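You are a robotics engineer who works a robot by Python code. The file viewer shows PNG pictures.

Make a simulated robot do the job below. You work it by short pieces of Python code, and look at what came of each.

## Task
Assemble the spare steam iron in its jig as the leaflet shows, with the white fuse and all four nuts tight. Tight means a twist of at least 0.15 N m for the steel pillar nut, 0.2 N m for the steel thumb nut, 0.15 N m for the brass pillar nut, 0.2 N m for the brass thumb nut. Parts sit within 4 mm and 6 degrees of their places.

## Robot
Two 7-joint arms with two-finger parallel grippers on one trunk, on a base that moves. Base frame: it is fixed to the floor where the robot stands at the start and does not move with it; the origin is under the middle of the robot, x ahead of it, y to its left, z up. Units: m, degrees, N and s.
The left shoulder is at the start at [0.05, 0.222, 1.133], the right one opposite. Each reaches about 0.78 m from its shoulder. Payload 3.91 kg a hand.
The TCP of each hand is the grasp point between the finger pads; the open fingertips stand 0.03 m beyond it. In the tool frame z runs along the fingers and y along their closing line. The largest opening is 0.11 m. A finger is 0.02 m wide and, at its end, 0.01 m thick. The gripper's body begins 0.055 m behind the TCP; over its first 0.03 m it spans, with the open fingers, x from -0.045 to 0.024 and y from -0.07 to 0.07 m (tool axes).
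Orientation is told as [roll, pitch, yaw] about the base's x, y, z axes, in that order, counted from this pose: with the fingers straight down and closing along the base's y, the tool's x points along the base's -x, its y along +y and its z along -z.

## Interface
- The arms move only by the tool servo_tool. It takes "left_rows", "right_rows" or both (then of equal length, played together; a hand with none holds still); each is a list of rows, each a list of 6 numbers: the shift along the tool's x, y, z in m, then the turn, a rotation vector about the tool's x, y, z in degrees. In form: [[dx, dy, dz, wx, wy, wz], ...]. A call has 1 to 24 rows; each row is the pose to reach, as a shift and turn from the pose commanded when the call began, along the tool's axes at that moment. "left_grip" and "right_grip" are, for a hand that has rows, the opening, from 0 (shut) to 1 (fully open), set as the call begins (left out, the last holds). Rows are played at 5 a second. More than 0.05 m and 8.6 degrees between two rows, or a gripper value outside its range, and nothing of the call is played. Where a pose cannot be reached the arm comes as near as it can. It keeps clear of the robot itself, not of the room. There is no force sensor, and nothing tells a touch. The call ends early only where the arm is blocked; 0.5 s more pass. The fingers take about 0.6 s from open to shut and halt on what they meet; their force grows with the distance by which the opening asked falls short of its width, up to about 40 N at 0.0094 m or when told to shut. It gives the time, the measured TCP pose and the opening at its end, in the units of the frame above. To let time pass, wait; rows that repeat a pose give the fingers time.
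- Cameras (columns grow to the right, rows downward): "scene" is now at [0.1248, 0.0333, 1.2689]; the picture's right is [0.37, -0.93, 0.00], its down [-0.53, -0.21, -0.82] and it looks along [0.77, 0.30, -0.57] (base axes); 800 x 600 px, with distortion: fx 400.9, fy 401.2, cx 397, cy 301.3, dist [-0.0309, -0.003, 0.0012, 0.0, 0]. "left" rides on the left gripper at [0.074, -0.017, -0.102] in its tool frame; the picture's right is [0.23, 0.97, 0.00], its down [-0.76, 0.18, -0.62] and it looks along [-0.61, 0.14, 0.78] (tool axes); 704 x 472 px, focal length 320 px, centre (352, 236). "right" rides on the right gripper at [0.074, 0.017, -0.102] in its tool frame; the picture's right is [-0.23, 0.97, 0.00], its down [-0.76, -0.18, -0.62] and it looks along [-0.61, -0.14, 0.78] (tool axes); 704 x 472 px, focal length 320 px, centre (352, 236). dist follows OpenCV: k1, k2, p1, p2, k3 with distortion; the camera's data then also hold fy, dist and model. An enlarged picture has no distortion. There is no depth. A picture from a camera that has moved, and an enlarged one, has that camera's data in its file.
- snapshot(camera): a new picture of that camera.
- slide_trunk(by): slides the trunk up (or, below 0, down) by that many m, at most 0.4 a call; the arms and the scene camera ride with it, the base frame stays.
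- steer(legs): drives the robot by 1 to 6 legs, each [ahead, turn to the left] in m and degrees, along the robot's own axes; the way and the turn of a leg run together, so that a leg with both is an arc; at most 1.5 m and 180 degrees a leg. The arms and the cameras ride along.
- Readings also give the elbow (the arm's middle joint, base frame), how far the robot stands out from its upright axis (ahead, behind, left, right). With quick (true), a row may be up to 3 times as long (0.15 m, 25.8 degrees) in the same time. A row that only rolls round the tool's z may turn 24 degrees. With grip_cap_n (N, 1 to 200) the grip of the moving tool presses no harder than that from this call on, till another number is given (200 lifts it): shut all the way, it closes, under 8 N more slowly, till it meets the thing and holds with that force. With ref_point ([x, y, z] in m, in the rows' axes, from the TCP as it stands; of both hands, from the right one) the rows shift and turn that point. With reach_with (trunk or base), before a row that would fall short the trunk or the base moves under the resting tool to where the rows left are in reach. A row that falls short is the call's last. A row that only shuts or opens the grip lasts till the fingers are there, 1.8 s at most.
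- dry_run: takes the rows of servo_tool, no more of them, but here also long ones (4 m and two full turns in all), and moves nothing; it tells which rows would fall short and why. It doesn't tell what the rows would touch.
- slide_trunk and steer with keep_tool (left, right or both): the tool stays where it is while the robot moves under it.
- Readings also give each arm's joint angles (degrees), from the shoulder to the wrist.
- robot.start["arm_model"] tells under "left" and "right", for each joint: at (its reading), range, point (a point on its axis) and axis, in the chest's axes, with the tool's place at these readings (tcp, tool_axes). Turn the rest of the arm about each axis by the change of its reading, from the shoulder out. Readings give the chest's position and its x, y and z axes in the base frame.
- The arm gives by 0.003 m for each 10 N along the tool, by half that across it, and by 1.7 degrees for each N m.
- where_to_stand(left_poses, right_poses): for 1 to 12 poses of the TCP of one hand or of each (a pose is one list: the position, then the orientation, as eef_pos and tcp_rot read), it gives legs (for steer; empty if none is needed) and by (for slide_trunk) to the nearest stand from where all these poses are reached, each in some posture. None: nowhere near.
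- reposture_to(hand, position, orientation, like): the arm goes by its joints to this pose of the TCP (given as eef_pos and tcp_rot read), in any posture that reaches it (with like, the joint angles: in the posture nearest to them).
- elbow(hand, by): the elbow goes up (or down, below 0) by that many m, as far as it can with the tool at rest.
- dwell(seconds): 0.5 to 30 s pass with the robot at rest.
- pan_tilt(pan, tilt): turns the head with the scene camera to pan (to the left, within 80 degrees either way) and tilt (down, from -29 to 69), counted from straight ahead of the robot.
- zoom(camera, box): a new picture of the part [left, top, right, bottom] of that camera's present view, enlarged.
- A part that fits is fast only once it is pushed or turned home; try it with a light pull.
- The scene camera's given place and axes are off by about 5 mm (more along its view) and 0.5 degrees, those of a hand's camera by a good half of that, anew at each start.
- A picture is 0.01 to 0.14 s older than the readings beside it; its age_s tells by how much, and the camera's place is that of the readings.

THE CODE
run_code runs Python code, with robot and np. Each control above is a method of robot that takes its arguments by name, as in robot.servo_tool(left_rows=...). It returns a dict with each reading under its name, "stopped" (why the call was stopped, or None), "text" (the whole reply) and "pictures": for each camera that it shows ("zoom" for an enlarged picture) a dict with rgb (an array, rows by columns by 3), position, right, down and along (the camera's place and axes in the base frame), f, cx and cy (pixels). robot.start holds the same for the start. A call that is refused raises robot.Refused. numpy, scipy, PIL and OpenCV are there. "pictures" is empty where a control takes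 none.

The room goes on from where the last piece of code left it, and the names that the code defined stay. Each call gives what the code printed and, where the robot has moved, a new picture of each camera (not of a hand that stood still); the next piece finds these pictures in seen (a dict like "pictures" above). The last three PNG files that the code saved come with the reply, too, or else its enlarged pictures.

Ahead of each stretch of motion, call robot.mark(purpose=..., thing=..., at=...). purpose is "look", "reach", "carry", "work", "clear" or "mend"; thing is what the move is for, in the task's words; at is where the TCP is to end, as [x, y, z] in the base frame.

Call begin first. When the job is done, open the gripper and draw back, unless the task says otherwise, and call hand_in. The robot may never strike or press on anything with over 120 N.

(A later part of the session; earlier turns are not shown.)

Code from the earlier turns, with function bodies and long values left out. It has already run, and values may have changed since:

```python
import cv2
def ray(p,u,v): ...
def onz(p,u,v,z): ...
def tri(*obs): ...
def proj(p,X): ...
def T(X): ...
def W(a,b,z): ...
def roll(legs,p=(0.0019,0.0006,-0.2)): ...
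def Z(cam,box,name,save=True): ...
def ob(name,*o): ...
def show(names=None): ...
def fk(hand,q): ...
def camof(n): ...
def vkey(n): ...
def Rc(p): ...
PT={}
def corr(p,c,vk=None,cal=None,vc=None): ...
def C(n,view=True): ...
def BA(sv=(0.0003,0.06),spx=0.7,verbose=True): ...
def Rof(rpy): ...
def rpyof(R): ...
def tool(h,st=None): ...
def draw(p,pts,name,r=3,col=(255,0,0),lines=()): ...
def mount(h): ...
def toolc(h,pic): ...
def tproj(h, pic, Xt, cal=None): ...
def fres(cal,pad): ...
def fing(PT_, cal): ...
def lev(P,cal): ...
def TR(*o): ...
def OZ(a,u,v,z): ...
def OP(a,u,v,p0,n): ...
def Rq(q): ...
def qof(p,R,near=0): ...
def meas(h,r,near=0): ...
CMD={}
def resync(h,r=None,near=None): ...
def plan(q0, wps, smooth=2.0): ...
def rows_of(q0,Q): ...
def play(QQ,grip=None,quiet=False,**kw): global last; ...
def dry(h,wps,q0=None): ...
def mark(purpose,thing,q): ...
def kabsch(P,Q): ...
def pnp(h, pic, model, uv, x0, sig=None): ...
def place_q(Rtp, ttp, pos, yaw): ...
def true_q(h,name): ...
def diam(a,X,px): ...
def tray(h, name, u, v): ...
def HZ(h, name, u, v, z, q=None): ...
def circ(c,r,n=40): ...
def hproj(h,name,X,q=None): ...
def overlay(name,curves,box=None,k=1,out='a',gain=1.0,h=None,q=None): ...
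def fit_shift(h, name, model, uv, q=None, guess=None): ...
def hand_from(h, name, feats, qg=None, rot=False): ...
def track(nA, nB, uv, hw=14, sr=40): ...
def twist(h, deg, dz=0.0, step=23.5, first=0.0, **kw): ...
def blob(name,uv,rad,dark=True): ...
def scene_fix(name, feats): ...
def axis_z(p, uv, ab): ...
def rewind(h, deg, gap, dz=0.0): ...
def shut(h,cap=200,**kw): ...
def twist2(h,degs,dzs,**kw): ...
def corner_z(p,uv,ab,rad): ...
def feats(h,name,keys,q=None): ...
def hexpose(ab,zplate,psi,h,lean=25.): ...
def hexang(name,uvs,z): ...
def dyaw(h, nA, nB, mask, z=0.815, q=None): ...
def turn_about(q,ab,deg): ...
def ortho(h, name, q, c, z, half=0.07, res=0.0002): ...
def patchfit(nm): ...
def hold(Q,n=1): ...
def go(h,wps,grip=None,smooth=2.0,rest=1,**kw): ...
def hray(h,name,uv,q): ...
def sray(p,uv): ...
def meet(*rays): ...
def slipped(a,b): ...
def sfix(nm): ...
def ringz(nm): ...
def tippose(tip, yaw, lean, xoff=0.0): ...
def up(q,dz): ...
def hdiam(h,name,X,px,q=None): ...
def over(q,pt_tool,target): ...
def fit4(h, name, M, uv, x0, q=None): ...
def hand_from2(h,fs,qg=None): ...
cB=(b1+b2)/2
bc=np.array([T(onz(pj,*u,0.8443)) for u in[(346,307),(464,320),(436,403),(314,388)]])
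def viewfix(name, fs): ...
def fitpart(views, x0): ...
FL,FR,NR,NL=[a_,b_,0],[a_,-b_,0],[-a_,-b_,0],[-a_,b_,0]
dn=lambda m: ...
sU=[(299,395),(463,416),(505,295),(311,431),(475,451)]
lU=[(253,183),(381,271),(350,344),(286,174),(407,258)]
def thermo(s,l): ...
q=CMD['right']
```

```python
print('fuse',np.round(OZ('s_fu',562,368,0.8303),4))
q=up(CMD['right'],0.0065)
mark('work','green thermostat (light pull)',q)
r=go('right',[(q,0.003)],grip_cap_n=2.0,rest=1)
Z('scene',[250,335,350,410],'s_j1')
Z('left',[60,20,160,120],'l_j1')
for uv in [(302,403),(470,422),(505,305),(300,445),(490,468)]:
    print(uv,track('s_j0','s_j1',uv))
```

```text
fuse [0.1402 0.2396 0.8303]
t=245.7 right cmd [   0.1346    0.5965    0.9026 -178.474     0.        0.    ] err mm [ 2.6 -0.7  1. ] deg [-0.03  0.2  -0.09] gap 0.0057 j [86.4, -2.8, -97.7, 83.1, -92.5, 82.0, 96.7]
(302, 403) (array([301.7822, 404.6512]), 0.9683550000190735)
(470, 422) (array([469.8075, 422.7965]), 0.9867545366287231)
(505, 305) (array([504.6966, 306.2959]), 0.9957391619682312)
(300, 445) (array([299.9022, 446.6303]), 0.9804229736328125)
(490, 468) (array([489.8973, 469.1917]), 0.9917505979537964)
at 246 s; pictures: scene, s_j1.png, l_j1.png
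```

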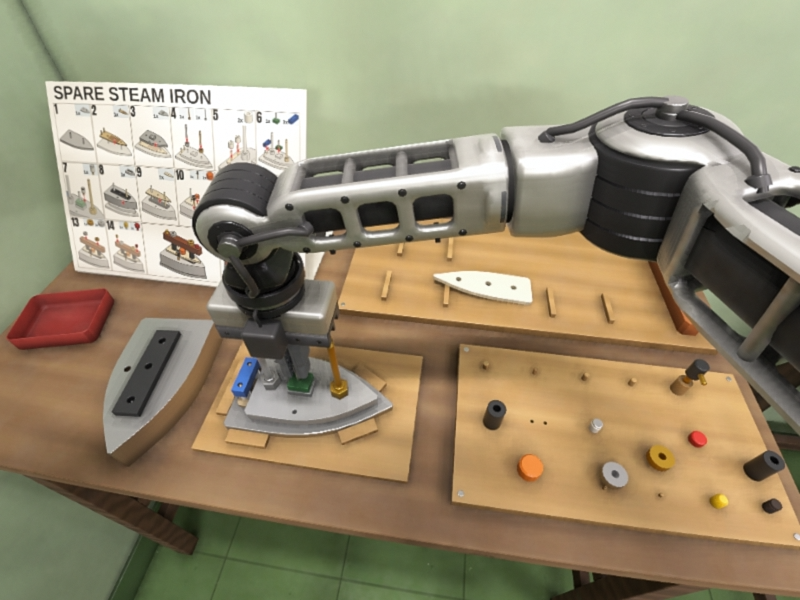

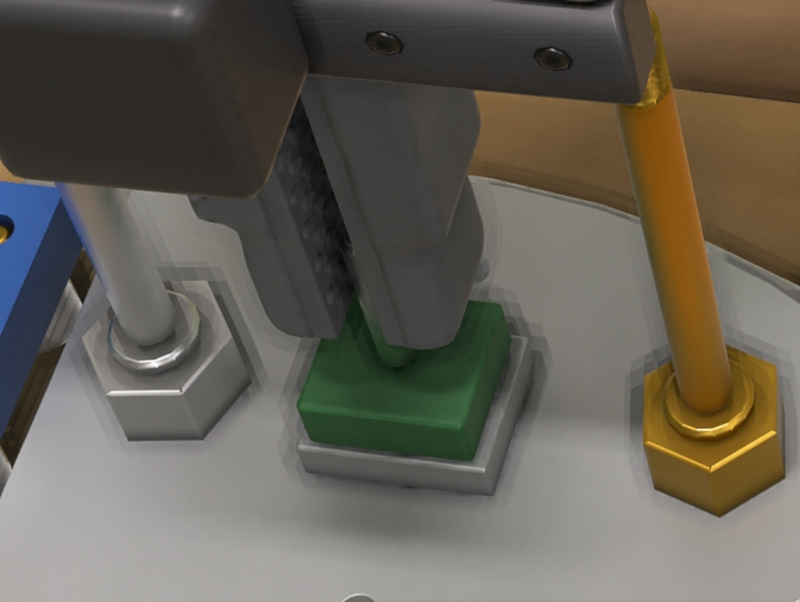

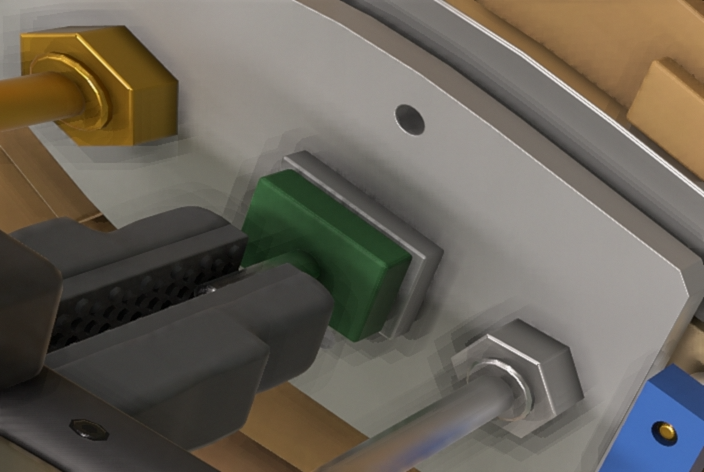

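```python
q0=CMD['right'].copy()
qa=np.array([0.137,0.5965,0.995,-180,0,0])
qh=tippose([0.141,0.2396,0.840],-180,20)
qb=np.array([0.145,0.50,0.995,-180,6,0])
qc=up(qh,0.05); qc[1]+=0.01
print(dry('right',[(qa,0.03),(qb,0.045),(qc,0.045),(qh,0.02)]))
mark('clear','green thermostat',qa)
r=go('right',[(up(q0,0.002),0.002),(up(q0,0.03),0.02),(np.array([0.1346,0.5965,0.985,-179,0,0]),0.035)],grip=0.018,rest=0,grip_cap_n=200)
mark('reach','white fuse',qh)
r=go('right',[(np.array([0.138,0.57,1.0,-180,2,0]),0.04),(qb,0.045),(qc,0.045),(qh,0.02)],grip=0.028,rest=1)
Z('right',[252,136,452,336],'r_f0')
Z('scene',[555,385,635,445],'s_f0')
```

```text
16 rows; every row is in reach
None
t=248.1 right cmd [   0.1346    0.5965    0.985  -179.        0.        0.    ] err mm [ 2.4 -3.1 -0.3] deg [-0.   0.1 -0.2] gap 0.0175 j [95.6, -1.9, -92.5, 84.9, -84.1, 87.7, 97.5]
t=251.1 right cmd [   0.1513    0.2396    0.8682 -180.       20.        0.    ] err mm [-1.9 -2.8  0.1] deg [-0.22 -0.2  -0.17] gap 0.0277 j [77.6, 62.9, -96.6, 113.1, -84.5, 85.3, 61.3]
at 251 s; pictures: scene, right, r_f0.png, s_f0.png
```

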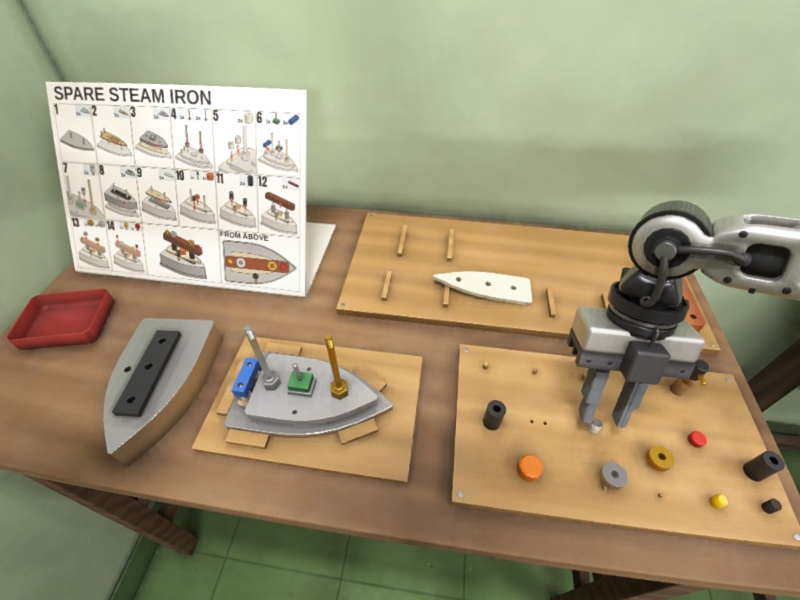

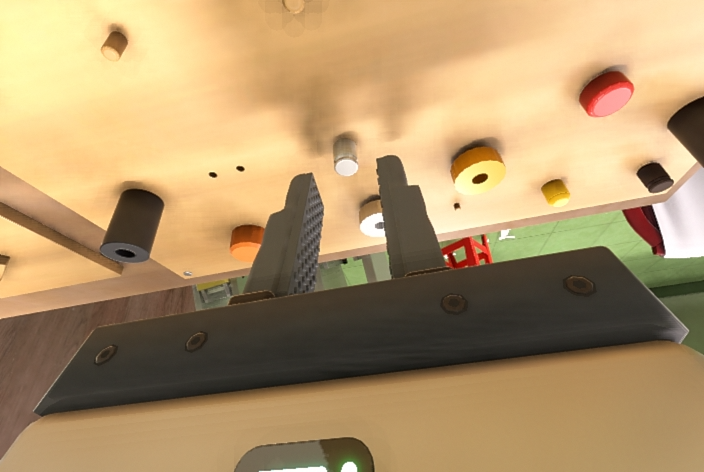

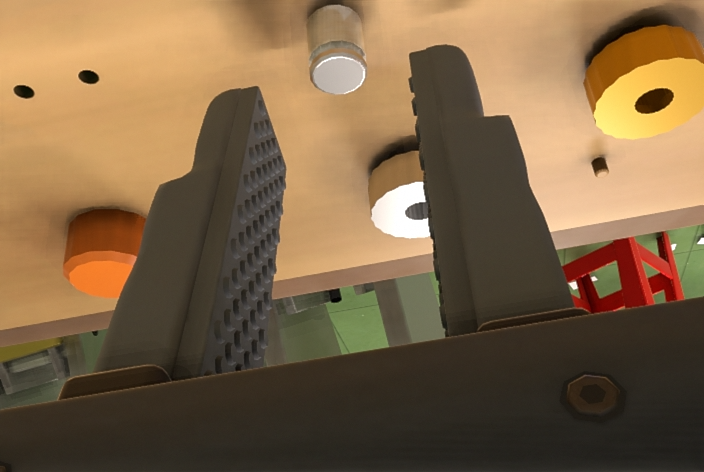

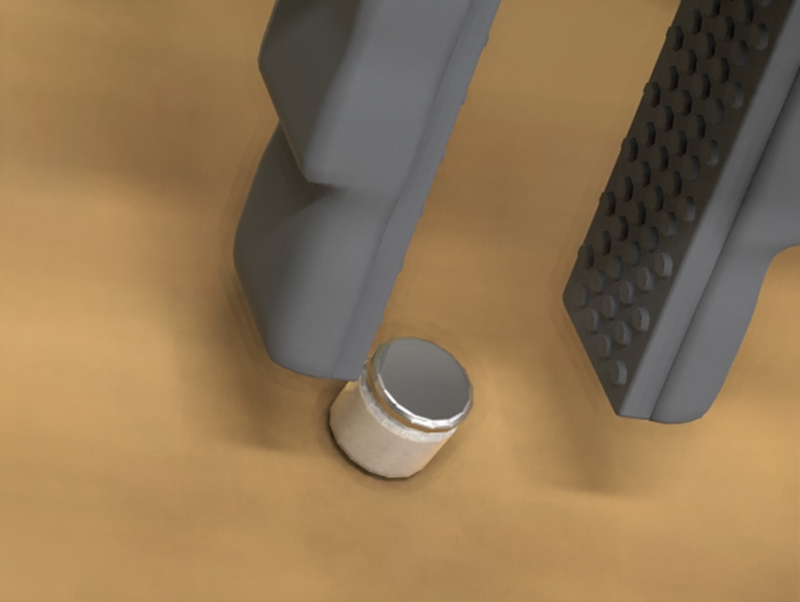

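```python
print(np.round(HZ('right','r_f0',338,75,0.8303),4))
print(np.round(OZ('s_f0',423,378,0.8303),4))
print(np.round(meet(hray('right','r_f0',(338,75),CMD['right']),sray(C('s_f0'),(423,378)))[0],4) if isinstance(meet(hray('right','r_f0',(338,75),CMD['right']),sray(C('s_f0'),(423,378))),tuple) else meet(hray('right','r_f0',(338,75),CMD['right']),sray(C('s_f0'),(423,378))))
# finger pad inner tip corners seen from the scene camera
q=CMD['right'];R=Rq(q)
for sy in (-1,1):
  for sx in (-1,1):
    X=q[:3]+R@np.array([sx*0.01,sy*0.014,0.03])
    print(sx,sy,np.round(X,4),np.round(proj(C('s_f0'),W(*X)),1))
```

```text
[0.142  0.2399 0.8303]
[0.1403 0.2395 0.8303]
[0.1408 0.2396 0.8295]
-1 -1 [0.1316 0.2536 0.8434] [353.9 381.9]
1 -1 [0.1504 0.2536 0.8366] [305.6 261.7]
-1 1 [0.1316 0.2256 0.8434] [603.  413.9]
1 1 [0.1504 0.2256 0.8366] [545.1 291.8]
at 251 s; pictures: none, as the robot has not moved
```

```python
qg=tippose([0.1415,0.2402,0.8192],-180,20)
mark('reach','white fuse',qg)
r=go('right',[(qg,0.008)],rest=1)
r=shut('right',20)
print(r['text'][:0], CMD['right'])
Z('right',[252,136,452,336],'r_f1')
Z('scene',[555,385,635,445],'s_f1')
```

```text
t=252.4 right cmd [   0.1518    0.2402    0.8474 -180.       20.        0.    ] err mm [-0.6 -1.3 -0.1] deg [-0.22 -0.1  -0.17] gap 0.0277 j [77.3, 61.5, -100.2, 111.0, -85.8, 81.8, 60.4]
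t=253.6 right cmd [   0.1518    0.2402    0.8474 -180.       20.        0.    ] err mm [-0.7 -1.3 -0.2] deg [-0.22 -0.1  -0.17] gap 0.0111 j [77.3, 61.5, -100.2, 111.0, -85.8, 81.8, 60.4]
 [   0.1518    0.2402    0.8474 -180.       20.        0.    ]
at 254 s; pictures: scene, right, r_f1.png, s_f1.png
```

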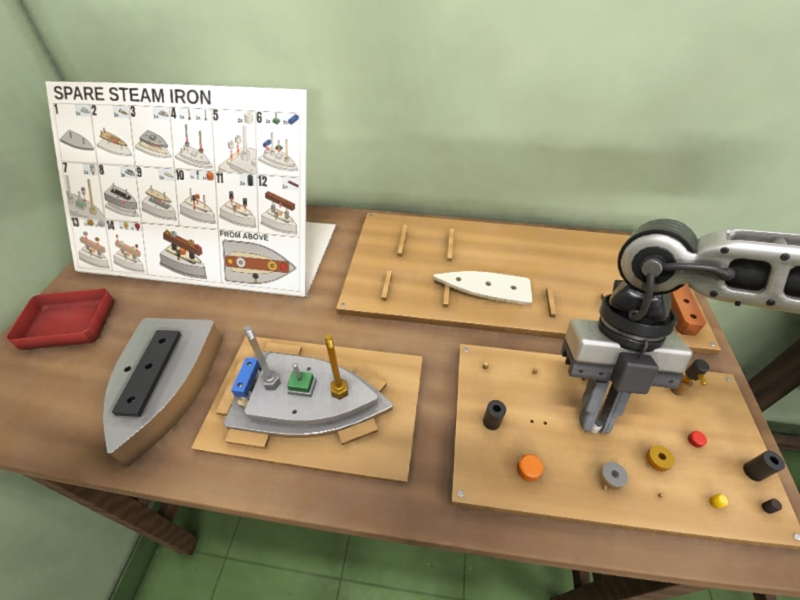

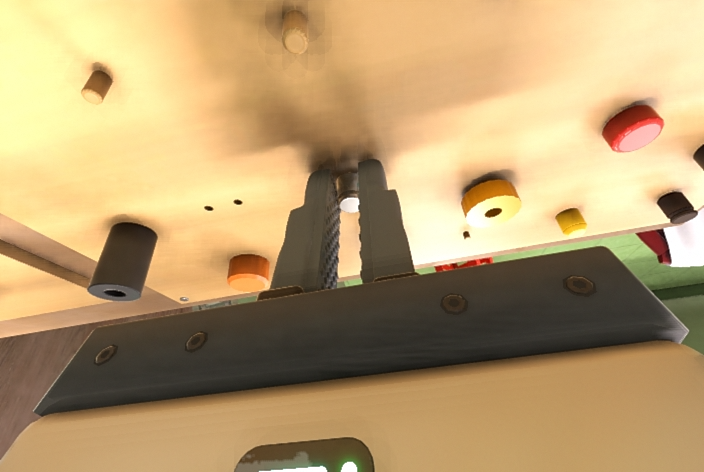

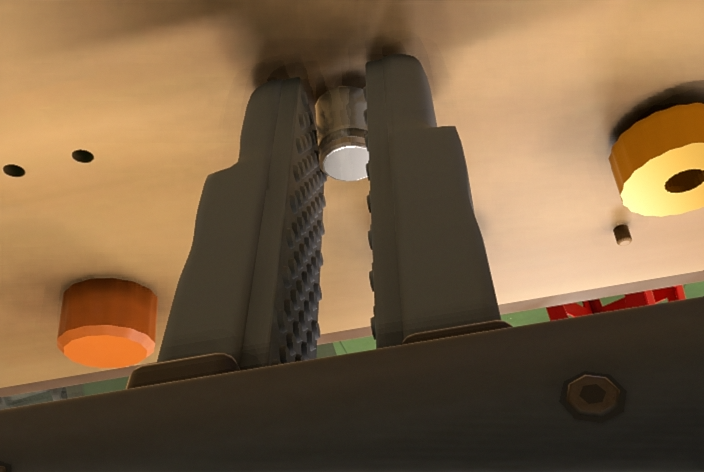

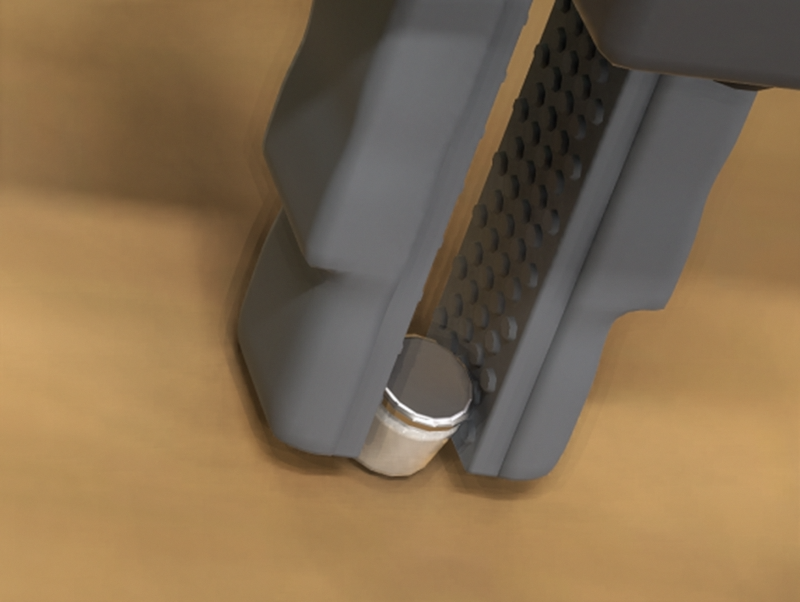

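```python
qg=CMD['right'].copy()
ft=HZ('right','r_f1',346,162,0.8303); print('top in hand est',np.round(ft,4))
ftop=np.array([0.1408,0.2397,0.8303]); fbase=ftop-np.array([0,0,0.0165])
FU_top=Rq(qg).T@(ftop-qg[:3]); FU_base=Rq(qg).T@(fbase-qg[:3])
qh=qg.copy(); qh[:3]+=np.array([0.1616,0.5965,0.8366+0.014])-fbase
print(qh)
q1=up(qg,0.016); q2=up(qg,0.05); q2[0]+=0.005; q2[1]+=0.01
q3=qh.copy(); q3[0]+=0.035; q3[1]=0.44; q3[2]+=0.06
q4=qh.copy(); q4[0]+=0.025; q4[1]-=0.015; q4[2]+=0.05
wps=[(q1,0.008),(q2,0.03),(q3,0.045),(q4,0.04),(up(qh,0.012),0.02),(qh,0.008)]
print(dry('right',wps))
mark('carry','white fuse',qh)
r=go('right',wps,rest=1)
Z('right',[272,100,432,220],'r_f2')
Z('scene',[270,335,350,395],'s_f2')
Z('left',[60,20,160,120],'l_f2')
```

```text
top in hand est [0.1406 0.2408 0.8303]
[   0.1726    0.597     0.8842 -180.       20.        0.    ]
18 rows; every row is in reach
None
t=257.5 right cmd [   0.1726    0.597     0.8842 -180.       20.        0.    ] err mm [ 1.4 -2.1 -0.2] deg [-0.2  -0.2  -0.07] gap 0.0111 j [80.0, -5.7, -94.5, 57.2, -77.3, 86.9, 74.0]
at 258 s; pictures: scene, right, r_f2.png, s_f2.png, l_f2.png
```

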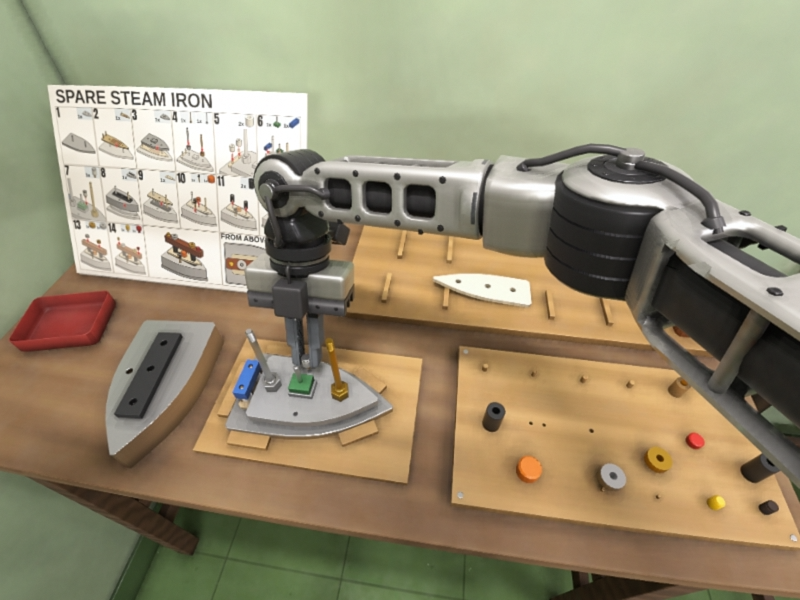

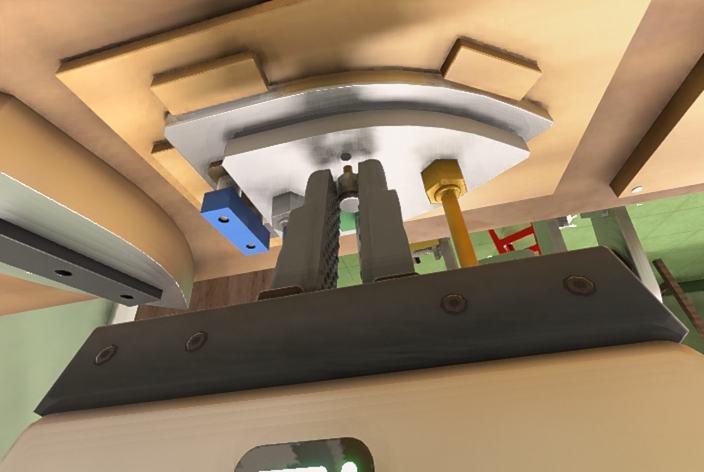

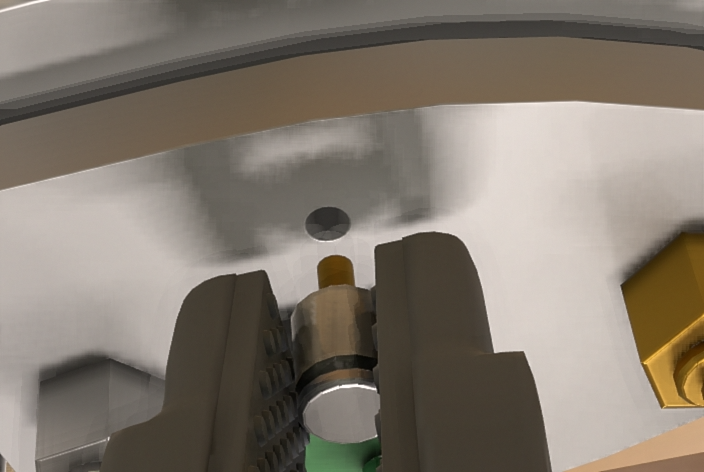

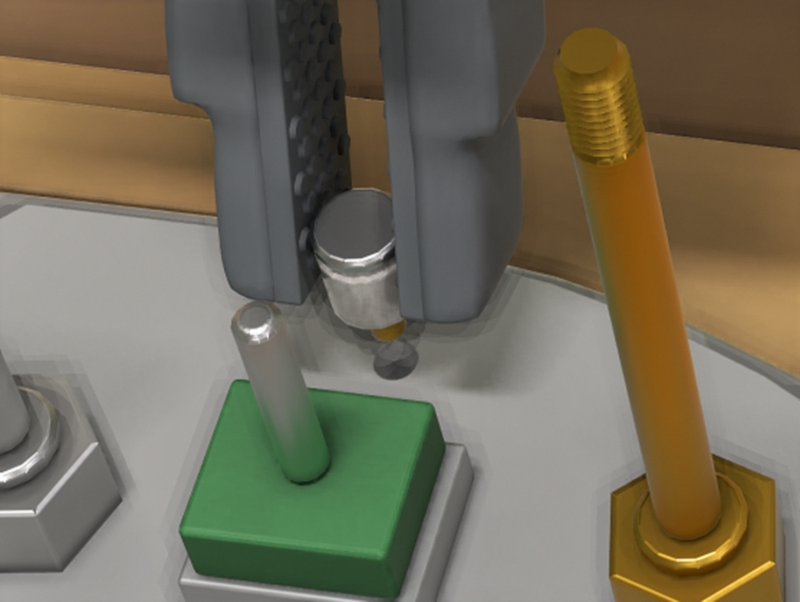

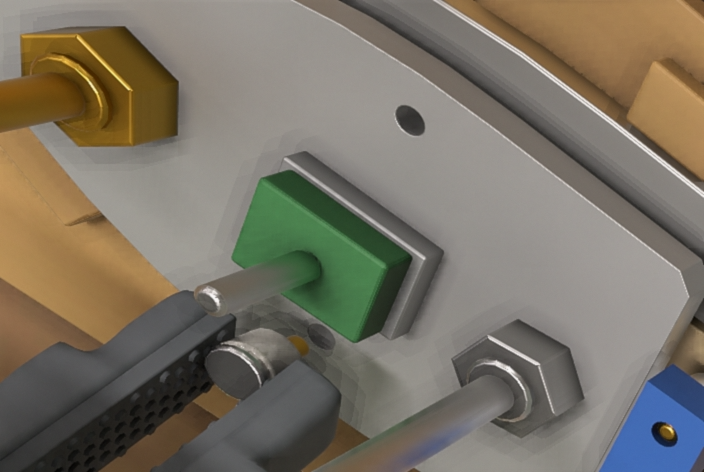

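```python
print(hray('right','r_f2',(328,224),CMD['right'])); print(sray(C('s_f2'),(395,358)))
def ray(name,uv):
    if name[0]=='r': return hray('right',name,uv,QS.get(name,CMD['right']))
    if name[0]=='l' and name in QS: return hray('left',name,uv,QS[name])
    return sray(C(name),uv)
QS={}
def rel(ref,obs,pr=True):
    # obs: (name, uv_ref, uv_target); shift each camera so that the ref ray passes through ref
    A=np.zeros((3,3));b=np.zeros(3);L=[]
    for n,ur,ut in obs:
        o,d=ray(n,ur); d=d/np.linalg.norm(d)
        sh=(ref-o)-d*((ref-o)@d)
        o2,d2=ray(n,ut); d2=d2/np.linalg.norm(d2); o2=o2+sh
        P=np.eye(3)-np.outer(d2,d2); A+=P; b+=P@o2; L.append((P,o2,sh))
    X=np.linalg.solve(A,b)
    if pr: print('rel mm',np.round((X-ref)*1e3,2),'res',[round(float(np.linalg.norm(P@(X-o))*1e3),2) for P,o,s in L],'shift',[round(float(np.linalg.norm(s)*1e3),1) for P,o,s in L])
    return X
hf=np.array([0.1616,0.5965,0.8366])
rel(hf,[('r_f2',(328,224),(335.5,269)),('s_f2',(395,358),(389,326))])
rel(hf,[('r_f2',(328,224),(343,412)),('s_f2',(395,358),(357,224)),('l_f2',(320,336),(233,374))])
```

```text
(array([0.2739, 0.5793, 0.9549]), array([-0.6868,  0.1089, -0.7186]))
(array([-0.0981,  0.4436,  1.2797]), array([ 0.4852,  0.2845, -0.8268]))
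Traceback (most recent call last):
  File "code136", line 19, in <module>
    rel(hf,[('r_f2',(328,224),(335.5,269)),('s_f2',(395,358),(389,326))])
    ~~~^^^^^^^^^^^^^^^^^^^^^^^^^^^^^^^^^^^^^^^^^^^^^^^^^^^^^^^^^^^^^^^^^^
  File "code136", line 11, in rel
    o,d=ray(n,ur); d=d/np.linalg.norm(d)
        ~~~^^^^^^
  File "code136", line 5, in ray
    return sray(C(name),uv)
  File "code92", line 4, in sray
    def sray(p,uv): o,d=ray(p,*uv);return T(o),RT.T@d
                        ~~~^^^^^^^
TypeError: ray() takes 2 positional arguments but 3 were given
at 258 s; pictures: none, as the robot has not moved
```

```python
pp=C('s_f2'); print({k:(v if np.size(v)<10 else np.shape(v)) for k,v in pp.items()})
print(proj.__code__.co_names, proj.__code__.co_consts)
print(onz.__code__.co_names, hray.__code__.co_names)
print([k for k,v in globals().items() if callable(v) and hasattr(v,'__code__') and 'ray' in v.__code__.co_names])
```

```text
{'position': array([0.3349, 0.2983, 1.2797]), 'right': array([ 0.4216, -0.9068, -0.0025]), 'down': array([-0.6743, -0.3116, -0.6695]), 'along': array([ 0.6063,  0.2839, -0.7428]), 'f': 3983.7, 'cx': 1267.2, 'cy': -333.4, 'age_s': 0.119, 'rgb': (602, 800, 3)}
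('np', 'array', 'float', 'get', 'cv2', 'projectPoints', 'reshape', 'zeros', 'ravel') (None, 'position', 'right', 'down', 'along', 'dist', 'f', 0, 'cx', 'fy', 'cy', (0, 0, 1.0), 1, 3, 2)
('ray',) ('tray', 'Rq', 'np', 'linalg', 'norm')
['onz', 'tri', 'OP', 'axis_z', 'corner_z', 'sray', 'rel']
at 258 s; pictures: none, as the robot has not moved
```

```python
def ray(p,u,v):
    if p.get('dist') is not None:
        K=np.array([[p['f'],0,p['cx']],[0,p.get('fy',p['f']),p['cy']],[0,0,1.0]])
        xy=cv2.undistortPoints(np.array([[[float(u),float(v)]]]),K,np.array(p['dist'],float)).ravel()
    else:
        xy=[(u-p['cx'])/p['f'],(v-p['cy'])/p.get('fy',p['f'])]
    d=np.array(p['along'])+xy[0]*np.array(p['right'])+xy[1]*np.array(p['down'])
    return np.array(p['position'],float),d/np.linalg.norm(d)
print(sray(C('s_f2'),(395,358)), np.round(OZ('s_f0',423,378,0.8303),4))
def nray(name,uv):
    if name[0]=='r': return hray('right',name,uv,QS.get(name,CMD['right']))
    if name[0]=='l' and name in QS: return hray('left',name,uv,QS[name])
    return sray(C(name),uv)
def rel(ref,obs,pr=True):
    ref=np.array(ref,float)
    A=np.zeros((3,3));b=np.zeros(3);L=[]
    for n,ur,ut in obs:
        o,d=nray(n,ur); d=d/np.linalg.norm(d)
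        sh=(ref-o)-d*((ref-o)@d)
        o2,d2=nray(n,ut); d2=d2/np.linalg.norm(d2); o2=o2+sh
        P=np.eye(3)-np.outer(d2,d2); A+=P; b+=P@o2; L.append((P,o2,sh))
    X=np.linalg.solve(A,b)
    if pr: print('rel mm',np.round((X-ref)*1e3,2),'res',[round(float(np.linalg.norm(P@(X-o))*1e3),2) for P,o,s in L],'shift',[round(float(np.linalg.norm(s)*1e3),1) for P,o,s in L])
    return X
hf=np.array([0.1616,0.5965,0.8366])
rel(hf,[('r_f2',(328,224),(335.5,269)),('s_f2',(395,358),(389,326))])
rel(hf,[('r_f2',(328,224),(343,412)),('s_f2',(395,358),(357,224)),('l_f2',(320,336),(233,374))])
```

```text
(array([-0.0981,  0.4436,  1.2797]), array([ 0.4852,  0.2845, -0.8268])) [0.1403 0.2395 0.8303]
rel mm [-0.06 -0.47  7.81] res [0.08, 0.08] shift [0.9, 0.6]
rel mm [ 0.4  -0.13 30.39] res [0.4, 0.15, 0.33] shift [0.9, 0.6, 0.4]
at 258 s; pictures: none, as the robot has not moved
```

```python
q0=CMD['right'].copy(); q0[1]+=0.0003
qd=up(q0,-0.0138)
mark('carry','white fuse',qd)
r=go('right',[(up(q0,-0.006),0.004),(qd,0.003)],rest=1,smooth=0.5)
Z('right',[272,100,432,220],'r_f3')
Z('scene',[270,335,350,395],'s_f3')
Z('left',[60,20,160,120],'l_f3')
```

```text
t=258.9 right cmd [   0.1726    0.5973    0.8704 -180.       20.        0.    ] err mm [ 1.7 -1.9  2.1] deg [-0.2  -0.   -0.07] gap 0.0111 j [78.8, -6.3, -95.1, 55.7, -77.8, 86.1, 73.0]
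at 259 s; pictures: scene, right, r_f3.png, s_f3.png, l_f3.png
```

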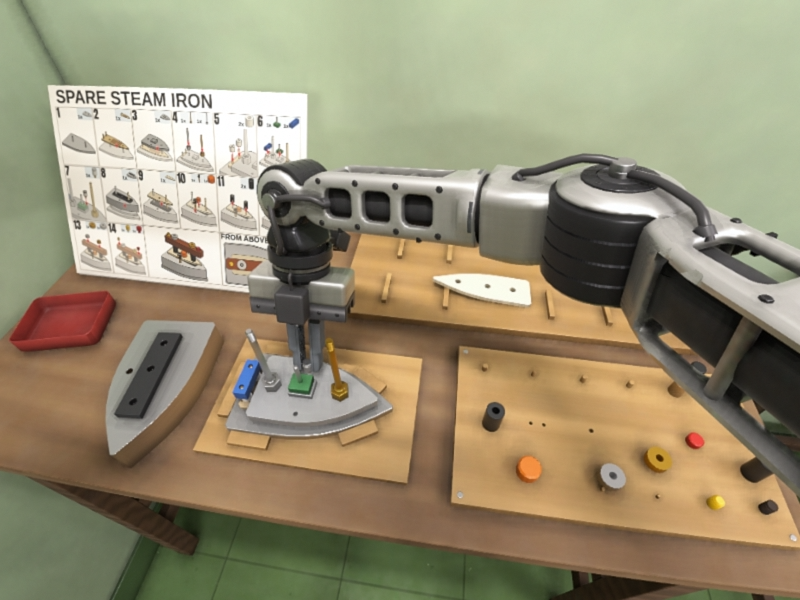

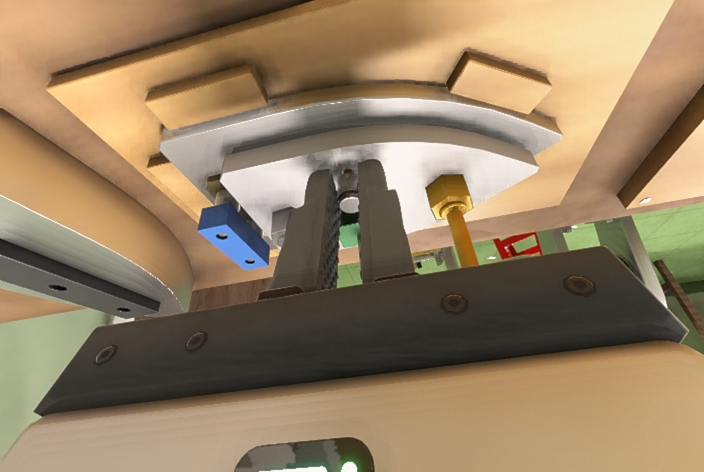

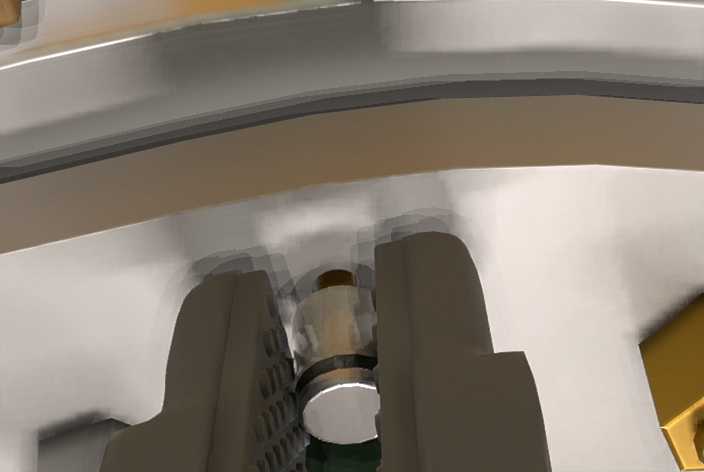

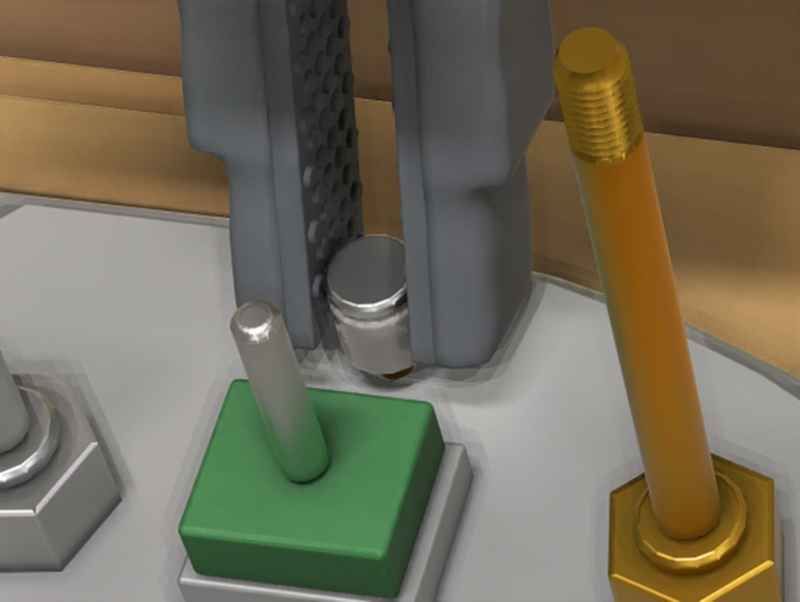

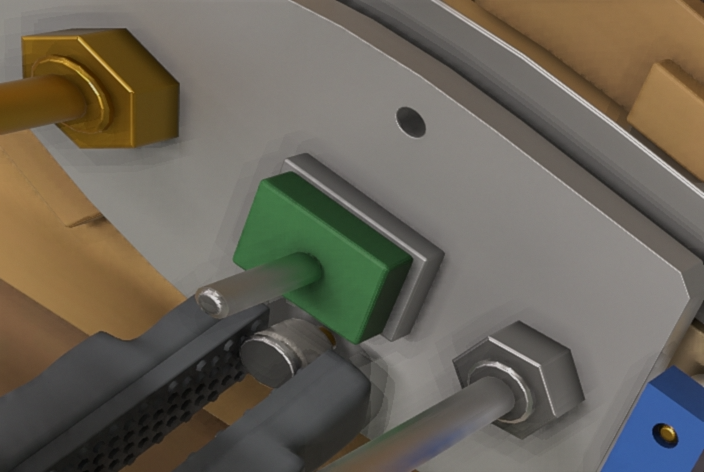

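```python
rel(hf,[('r_f3',(336,284),(343,412)),('s_f3',(395,358),(370,270)),('l_f3',(321,338),(268,364))])
qd=up(CMD['right'],-0.0042)
mark('work','white fuse',qd)
r=go('right',[(qd,0.0015)],rest=2,smooth=0.5,grip_cap_n=30)
Z('right',[272,100,432,220],'r_f4')
Z('scene',[270,335,350,395],'s_f4')
Z('left',[60,20,160,120],'l_f4')
```

```text
rel mm [ 0.51  0.23 19.69] res [0.29, 0.18, 0.13] shift [1.9, 0.7, 0.4]
t=260.1 right cmd [   0.1726    0.5973    0.8662 -180.       20.        0.    ] err mm [ 2.2 -2.2  2.5] deg [-0.22 -0.   -0.17] gap 0.0111 j [78.4, -6.3, -95.3, 55.5, -78.0, 85.8, 72.8]
at 260 s; pictures: scene, right, r_f4.png, s_f4.png, l_f4.png
```

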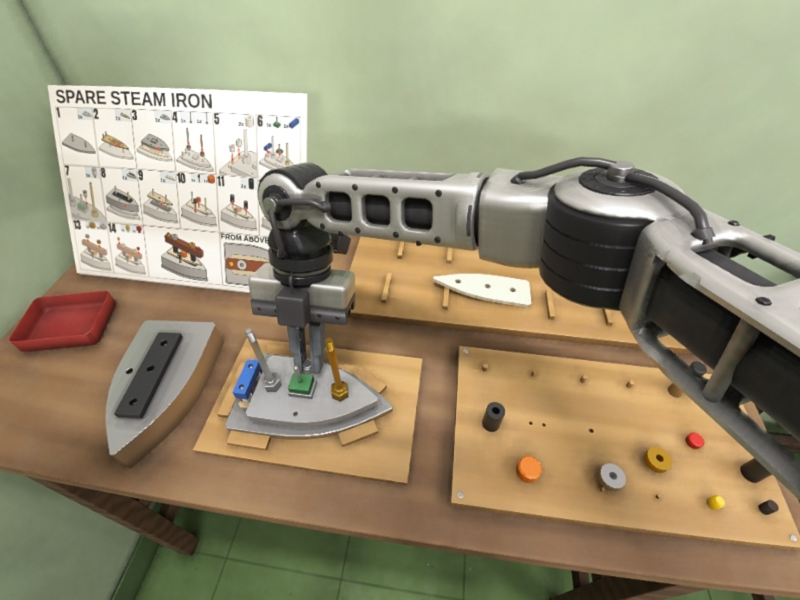

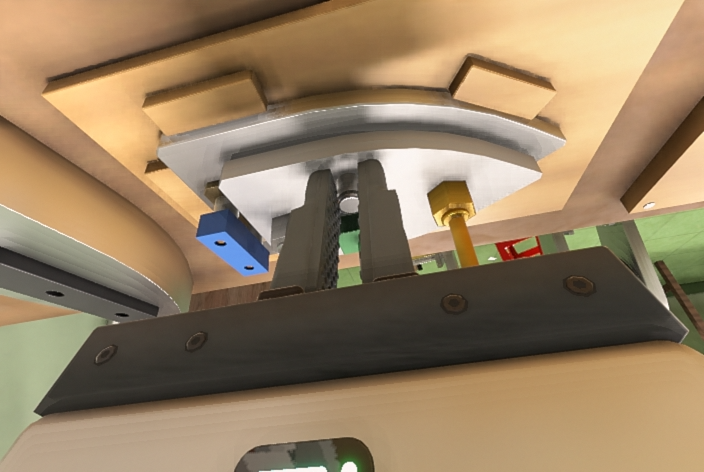

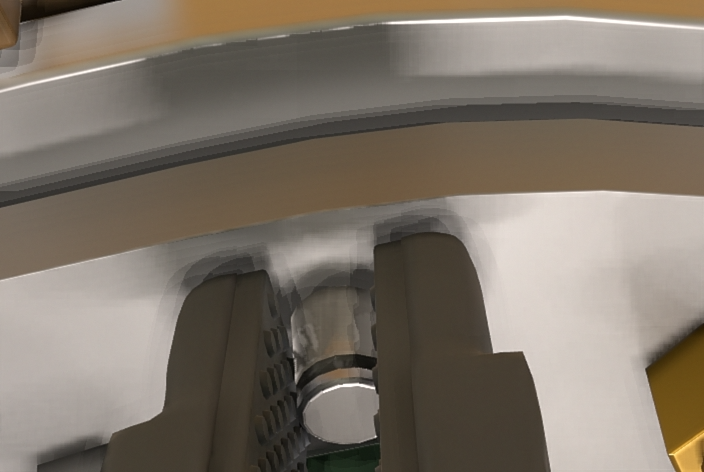

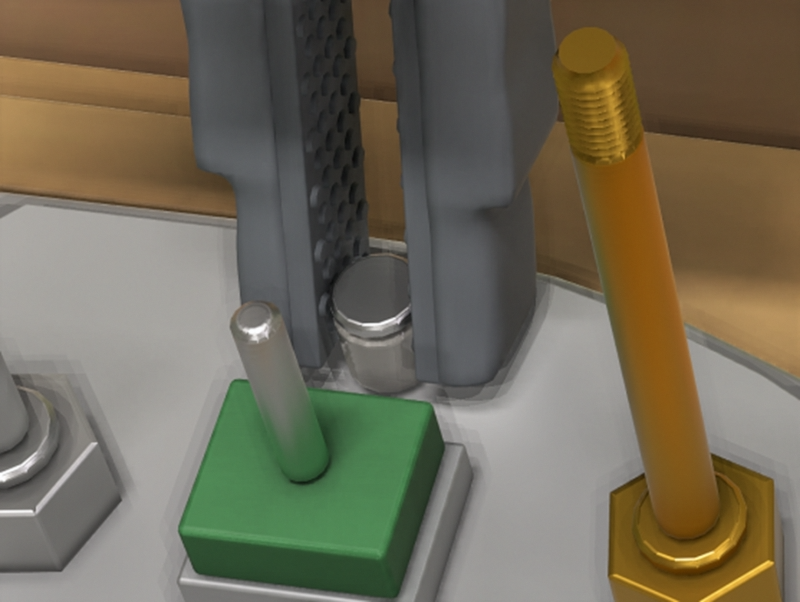

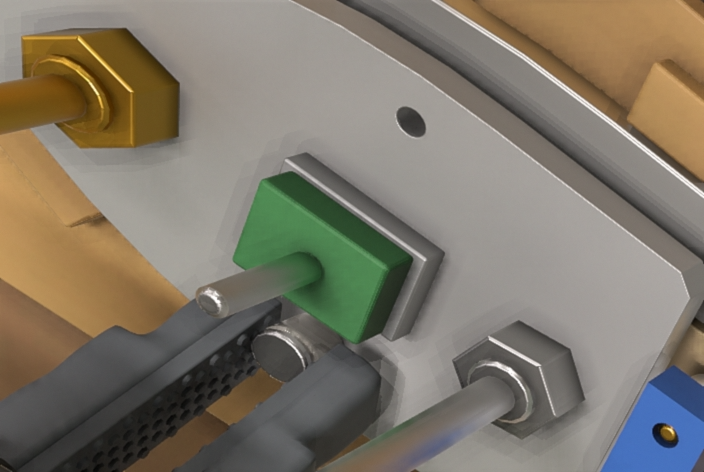

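```python
for n,uv in [('s_f2',(357,224)),('s_f3',(370,270)),('s_f4',(375,289)),('l_f2',(233,374)),('l_f3',(268,364)),('l_f4',(280,357))]:
    print(n,axis_z(C(n),uv,(0.1620,0.5965)))
print('hole',axis_z(C('s_f2'),(395,358),(0.1616,0.5965)))
print(track('s_f3','s_f4',(370,290),hw=30,sr=50), track('s_f2','s_f3',(357,244),hw=30,sr=70))
Z('right',[322,150,382,200],'r_f5')
```

```text
s_f2 (np.float64(0.8667695647732158), array([ 0.0004, -0.0006]))
s_f3 (np.float64(0.8564507406317725), array([ 0.0003, -0.0006]))
s_f4 (np.float64(0.8522352721043358), array([ 0.0003, -0.0006]))
l_f2 (np.float64(0.8668666493852066), array([-0.0003, -0.0005]))
l_f3 (np.float64(0.8557427331170617), array([0., 0.]))
l_f4 (np.float64(0.8512084026336508), array([-0.0001, -0.0001]))
hole (np.float64(0.8367400467955151), array([ 0.0003, -0.0005]))
(array([375.257 , 309.0409]), 0.9790886044502258) (array([369.83  , 289.1612]), 0.9789901971817017)
at 260 s; pictures: r_f5.png
```

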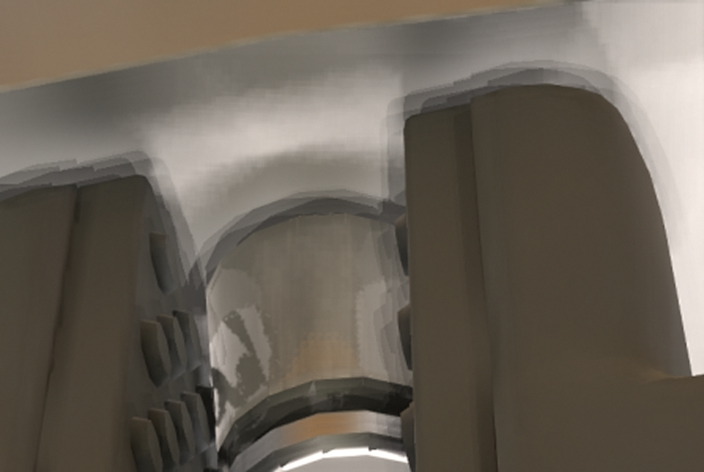

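```python
qd=up(CMD['right'],-0.0018)
mark('work','white fuse',qd)
r=go('right',[(qd,0.0018)],rest=1,smooth=0.5)
Z('scene',[270,335,350,395],'s_f5')
print(track('s_f4','s_f5',(375,309),hw=30,sr=50), track('s_f4','s_f5',(300,480),hw=30,sr=50))
```

```text
t=260.8 right cmd [   0.1726    0.5973    0.8644 -180.       20.        0.    ] err mm [ 2.3 -2.1  4.1] deg [-0.24  0.2  -0.27] gap 0.0111 j [78.3, -6.5, -95.3, 55.0, -77.9, 85.9, 72.4]
(array([375.1229, 307.9045]), 0.9928228259086609) (array([299.9914, 479.0282]), 0.9948878884315491)
at 261 s; pictures: scene, s_f5.png
```

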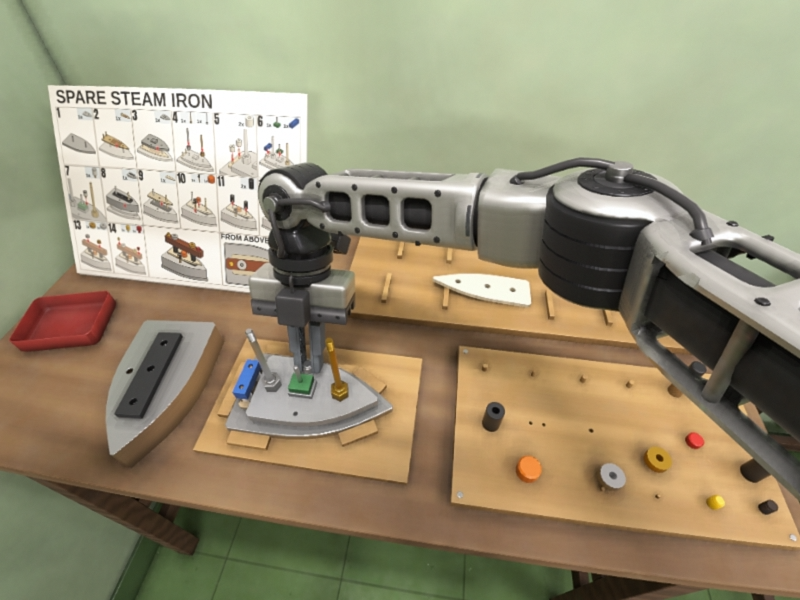

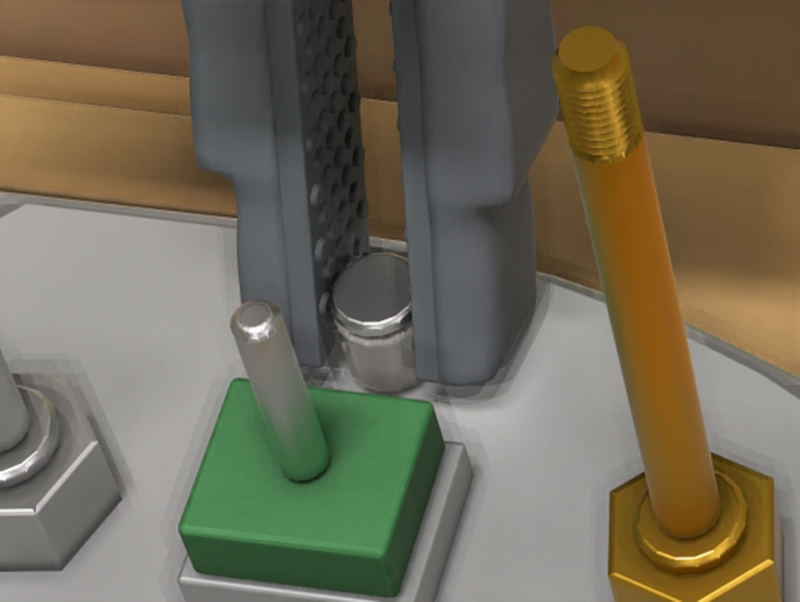

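```python
Z('scene',[70,300,270,470],'s_sh')
Z('scene',[420,255,550,325],'s_cp')
Z('left',[0,0,704,472],'l_all')
print(robot.snapshot(camera='left').keys())
```

```text
dict_keys(['stopped', 'text', 'taken', 'pictures'])
at 261 s; pictures: s_sh.png, s_cp.png, l_all.png
```

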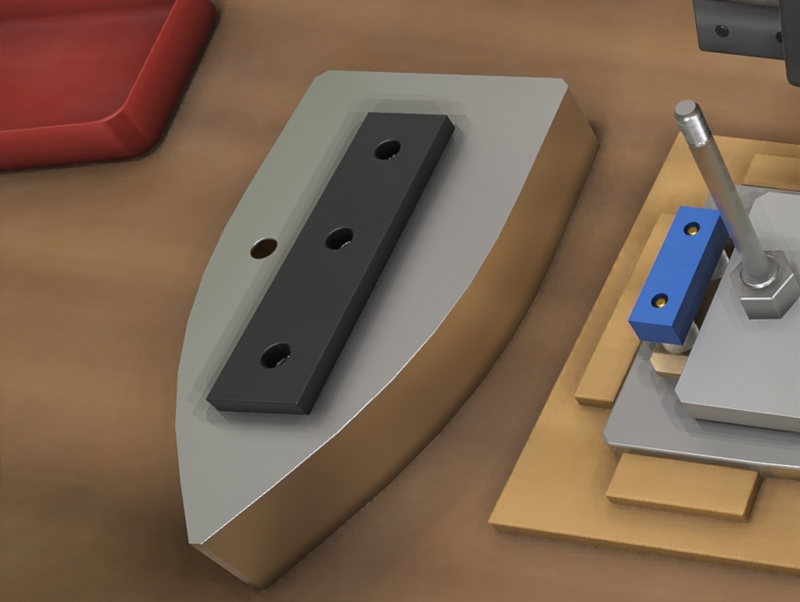

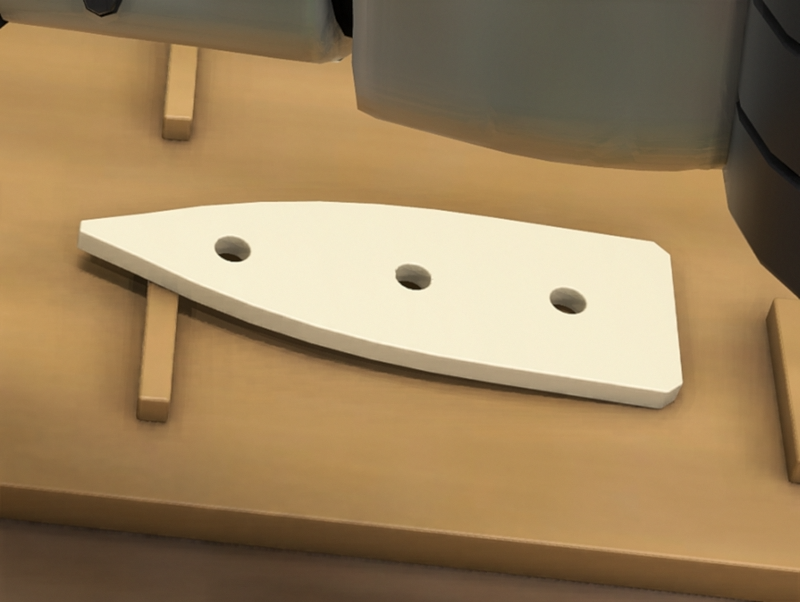

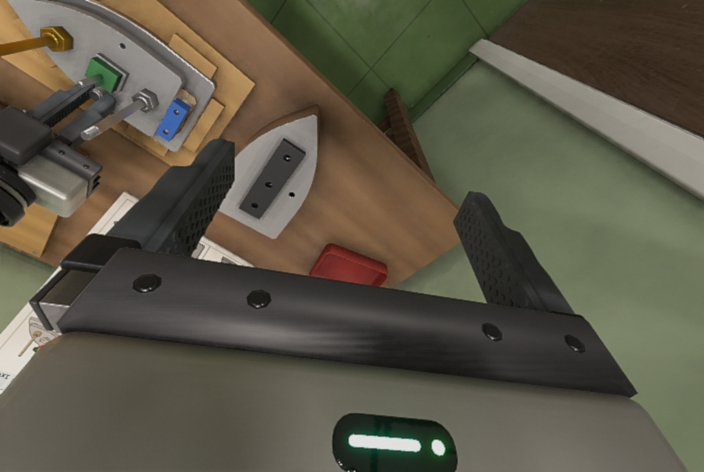

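```python
for k,uv in dict(hR=(387,149),hM=(339,238),hF=(275,355),c1=(368,113),c2=(447,115),c3=(299,404),c4=(206,400)).items():
    print(k,np.round(OZ('s_sh',*uv,0.849),4))
print('hS',np.round(OZ('s_sh',264,248,0.839),4),'tip',np.round(OZ('s_sh',195,543,0.839),4), np.round(OZ('s_sh',262,590,0.799),4))
print('rear',np.round(OZ('s_sh',330,70,0.839),4),np.round(OZ('s_sh',563,80,0.839),4),np.round(OZ('s_sh',599,143,0.799),4))
print('bar h',axis_z(C('s_sh'),(309,414),OZ('s_sh',299,404,0.849)[:2]))
for k,uv,z in [('cF',(232,248),0.8288),('cM',(413,276),0.8257),('cR',(568,300),0.8225)]: print(k,np.round(OZ('s_cp',*uv,z),4))
Z('left',[215,95,335,245],'l_sh')
qL=CMD['left']
pk=np.array([0.115,0.7936,0.871,5.5,0,0]); pl_=np.array([0.1353,0.582,0.8925,90,0,0])
dry('left',[(up(pk,0.04),0.045),(pk,0.02),(up(pk,0.17),0.045),(up(pl_,0.13),0.045),(pl_,0.04)])
```

```text
hR [0.1689 0.7986 0.849 ]
hM [0.129  0.7946 0.849 ]
hF [0.0821 0.7903 0.849 ]
c1 [0.1842 0.8153 0.849 ]
c2 [0.1876 0.7839 0.849 ]
c3 [0.0666 0.7718 0.849 ]
c4 [0.0636 0.8036 0.849 ]
hS [0.1263 0.8281 0.839 ] tip [0.0218 0.7852 0.839 ] [0.0212 0.7836 0.799 ]
rear [0.2095 0.8517 0.839 ] [0.2179 0.7536 0.839 ] [0.2157 0.7507 0.799 ]
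bar h (np.float64(0.8418004435468539), array([-0.0001,  0.0001]))
cF [0.36   0.4123 0.8288]
cM [0.3594 0.3653 0.8257]
cR [0.3594 0.3253 0.8225]
27 rows; left hand would fall short: row 19, 20, 21, 22, 23, 24 (row 19: the arm would meet the other arm; short by 0.017 m and 7.0 degrees; another posture of the arm reaches the last pose; with reach_with the robot looks for a place from which the rows are in reach)
at 261 s; pictures: scene, l_sh.png
```

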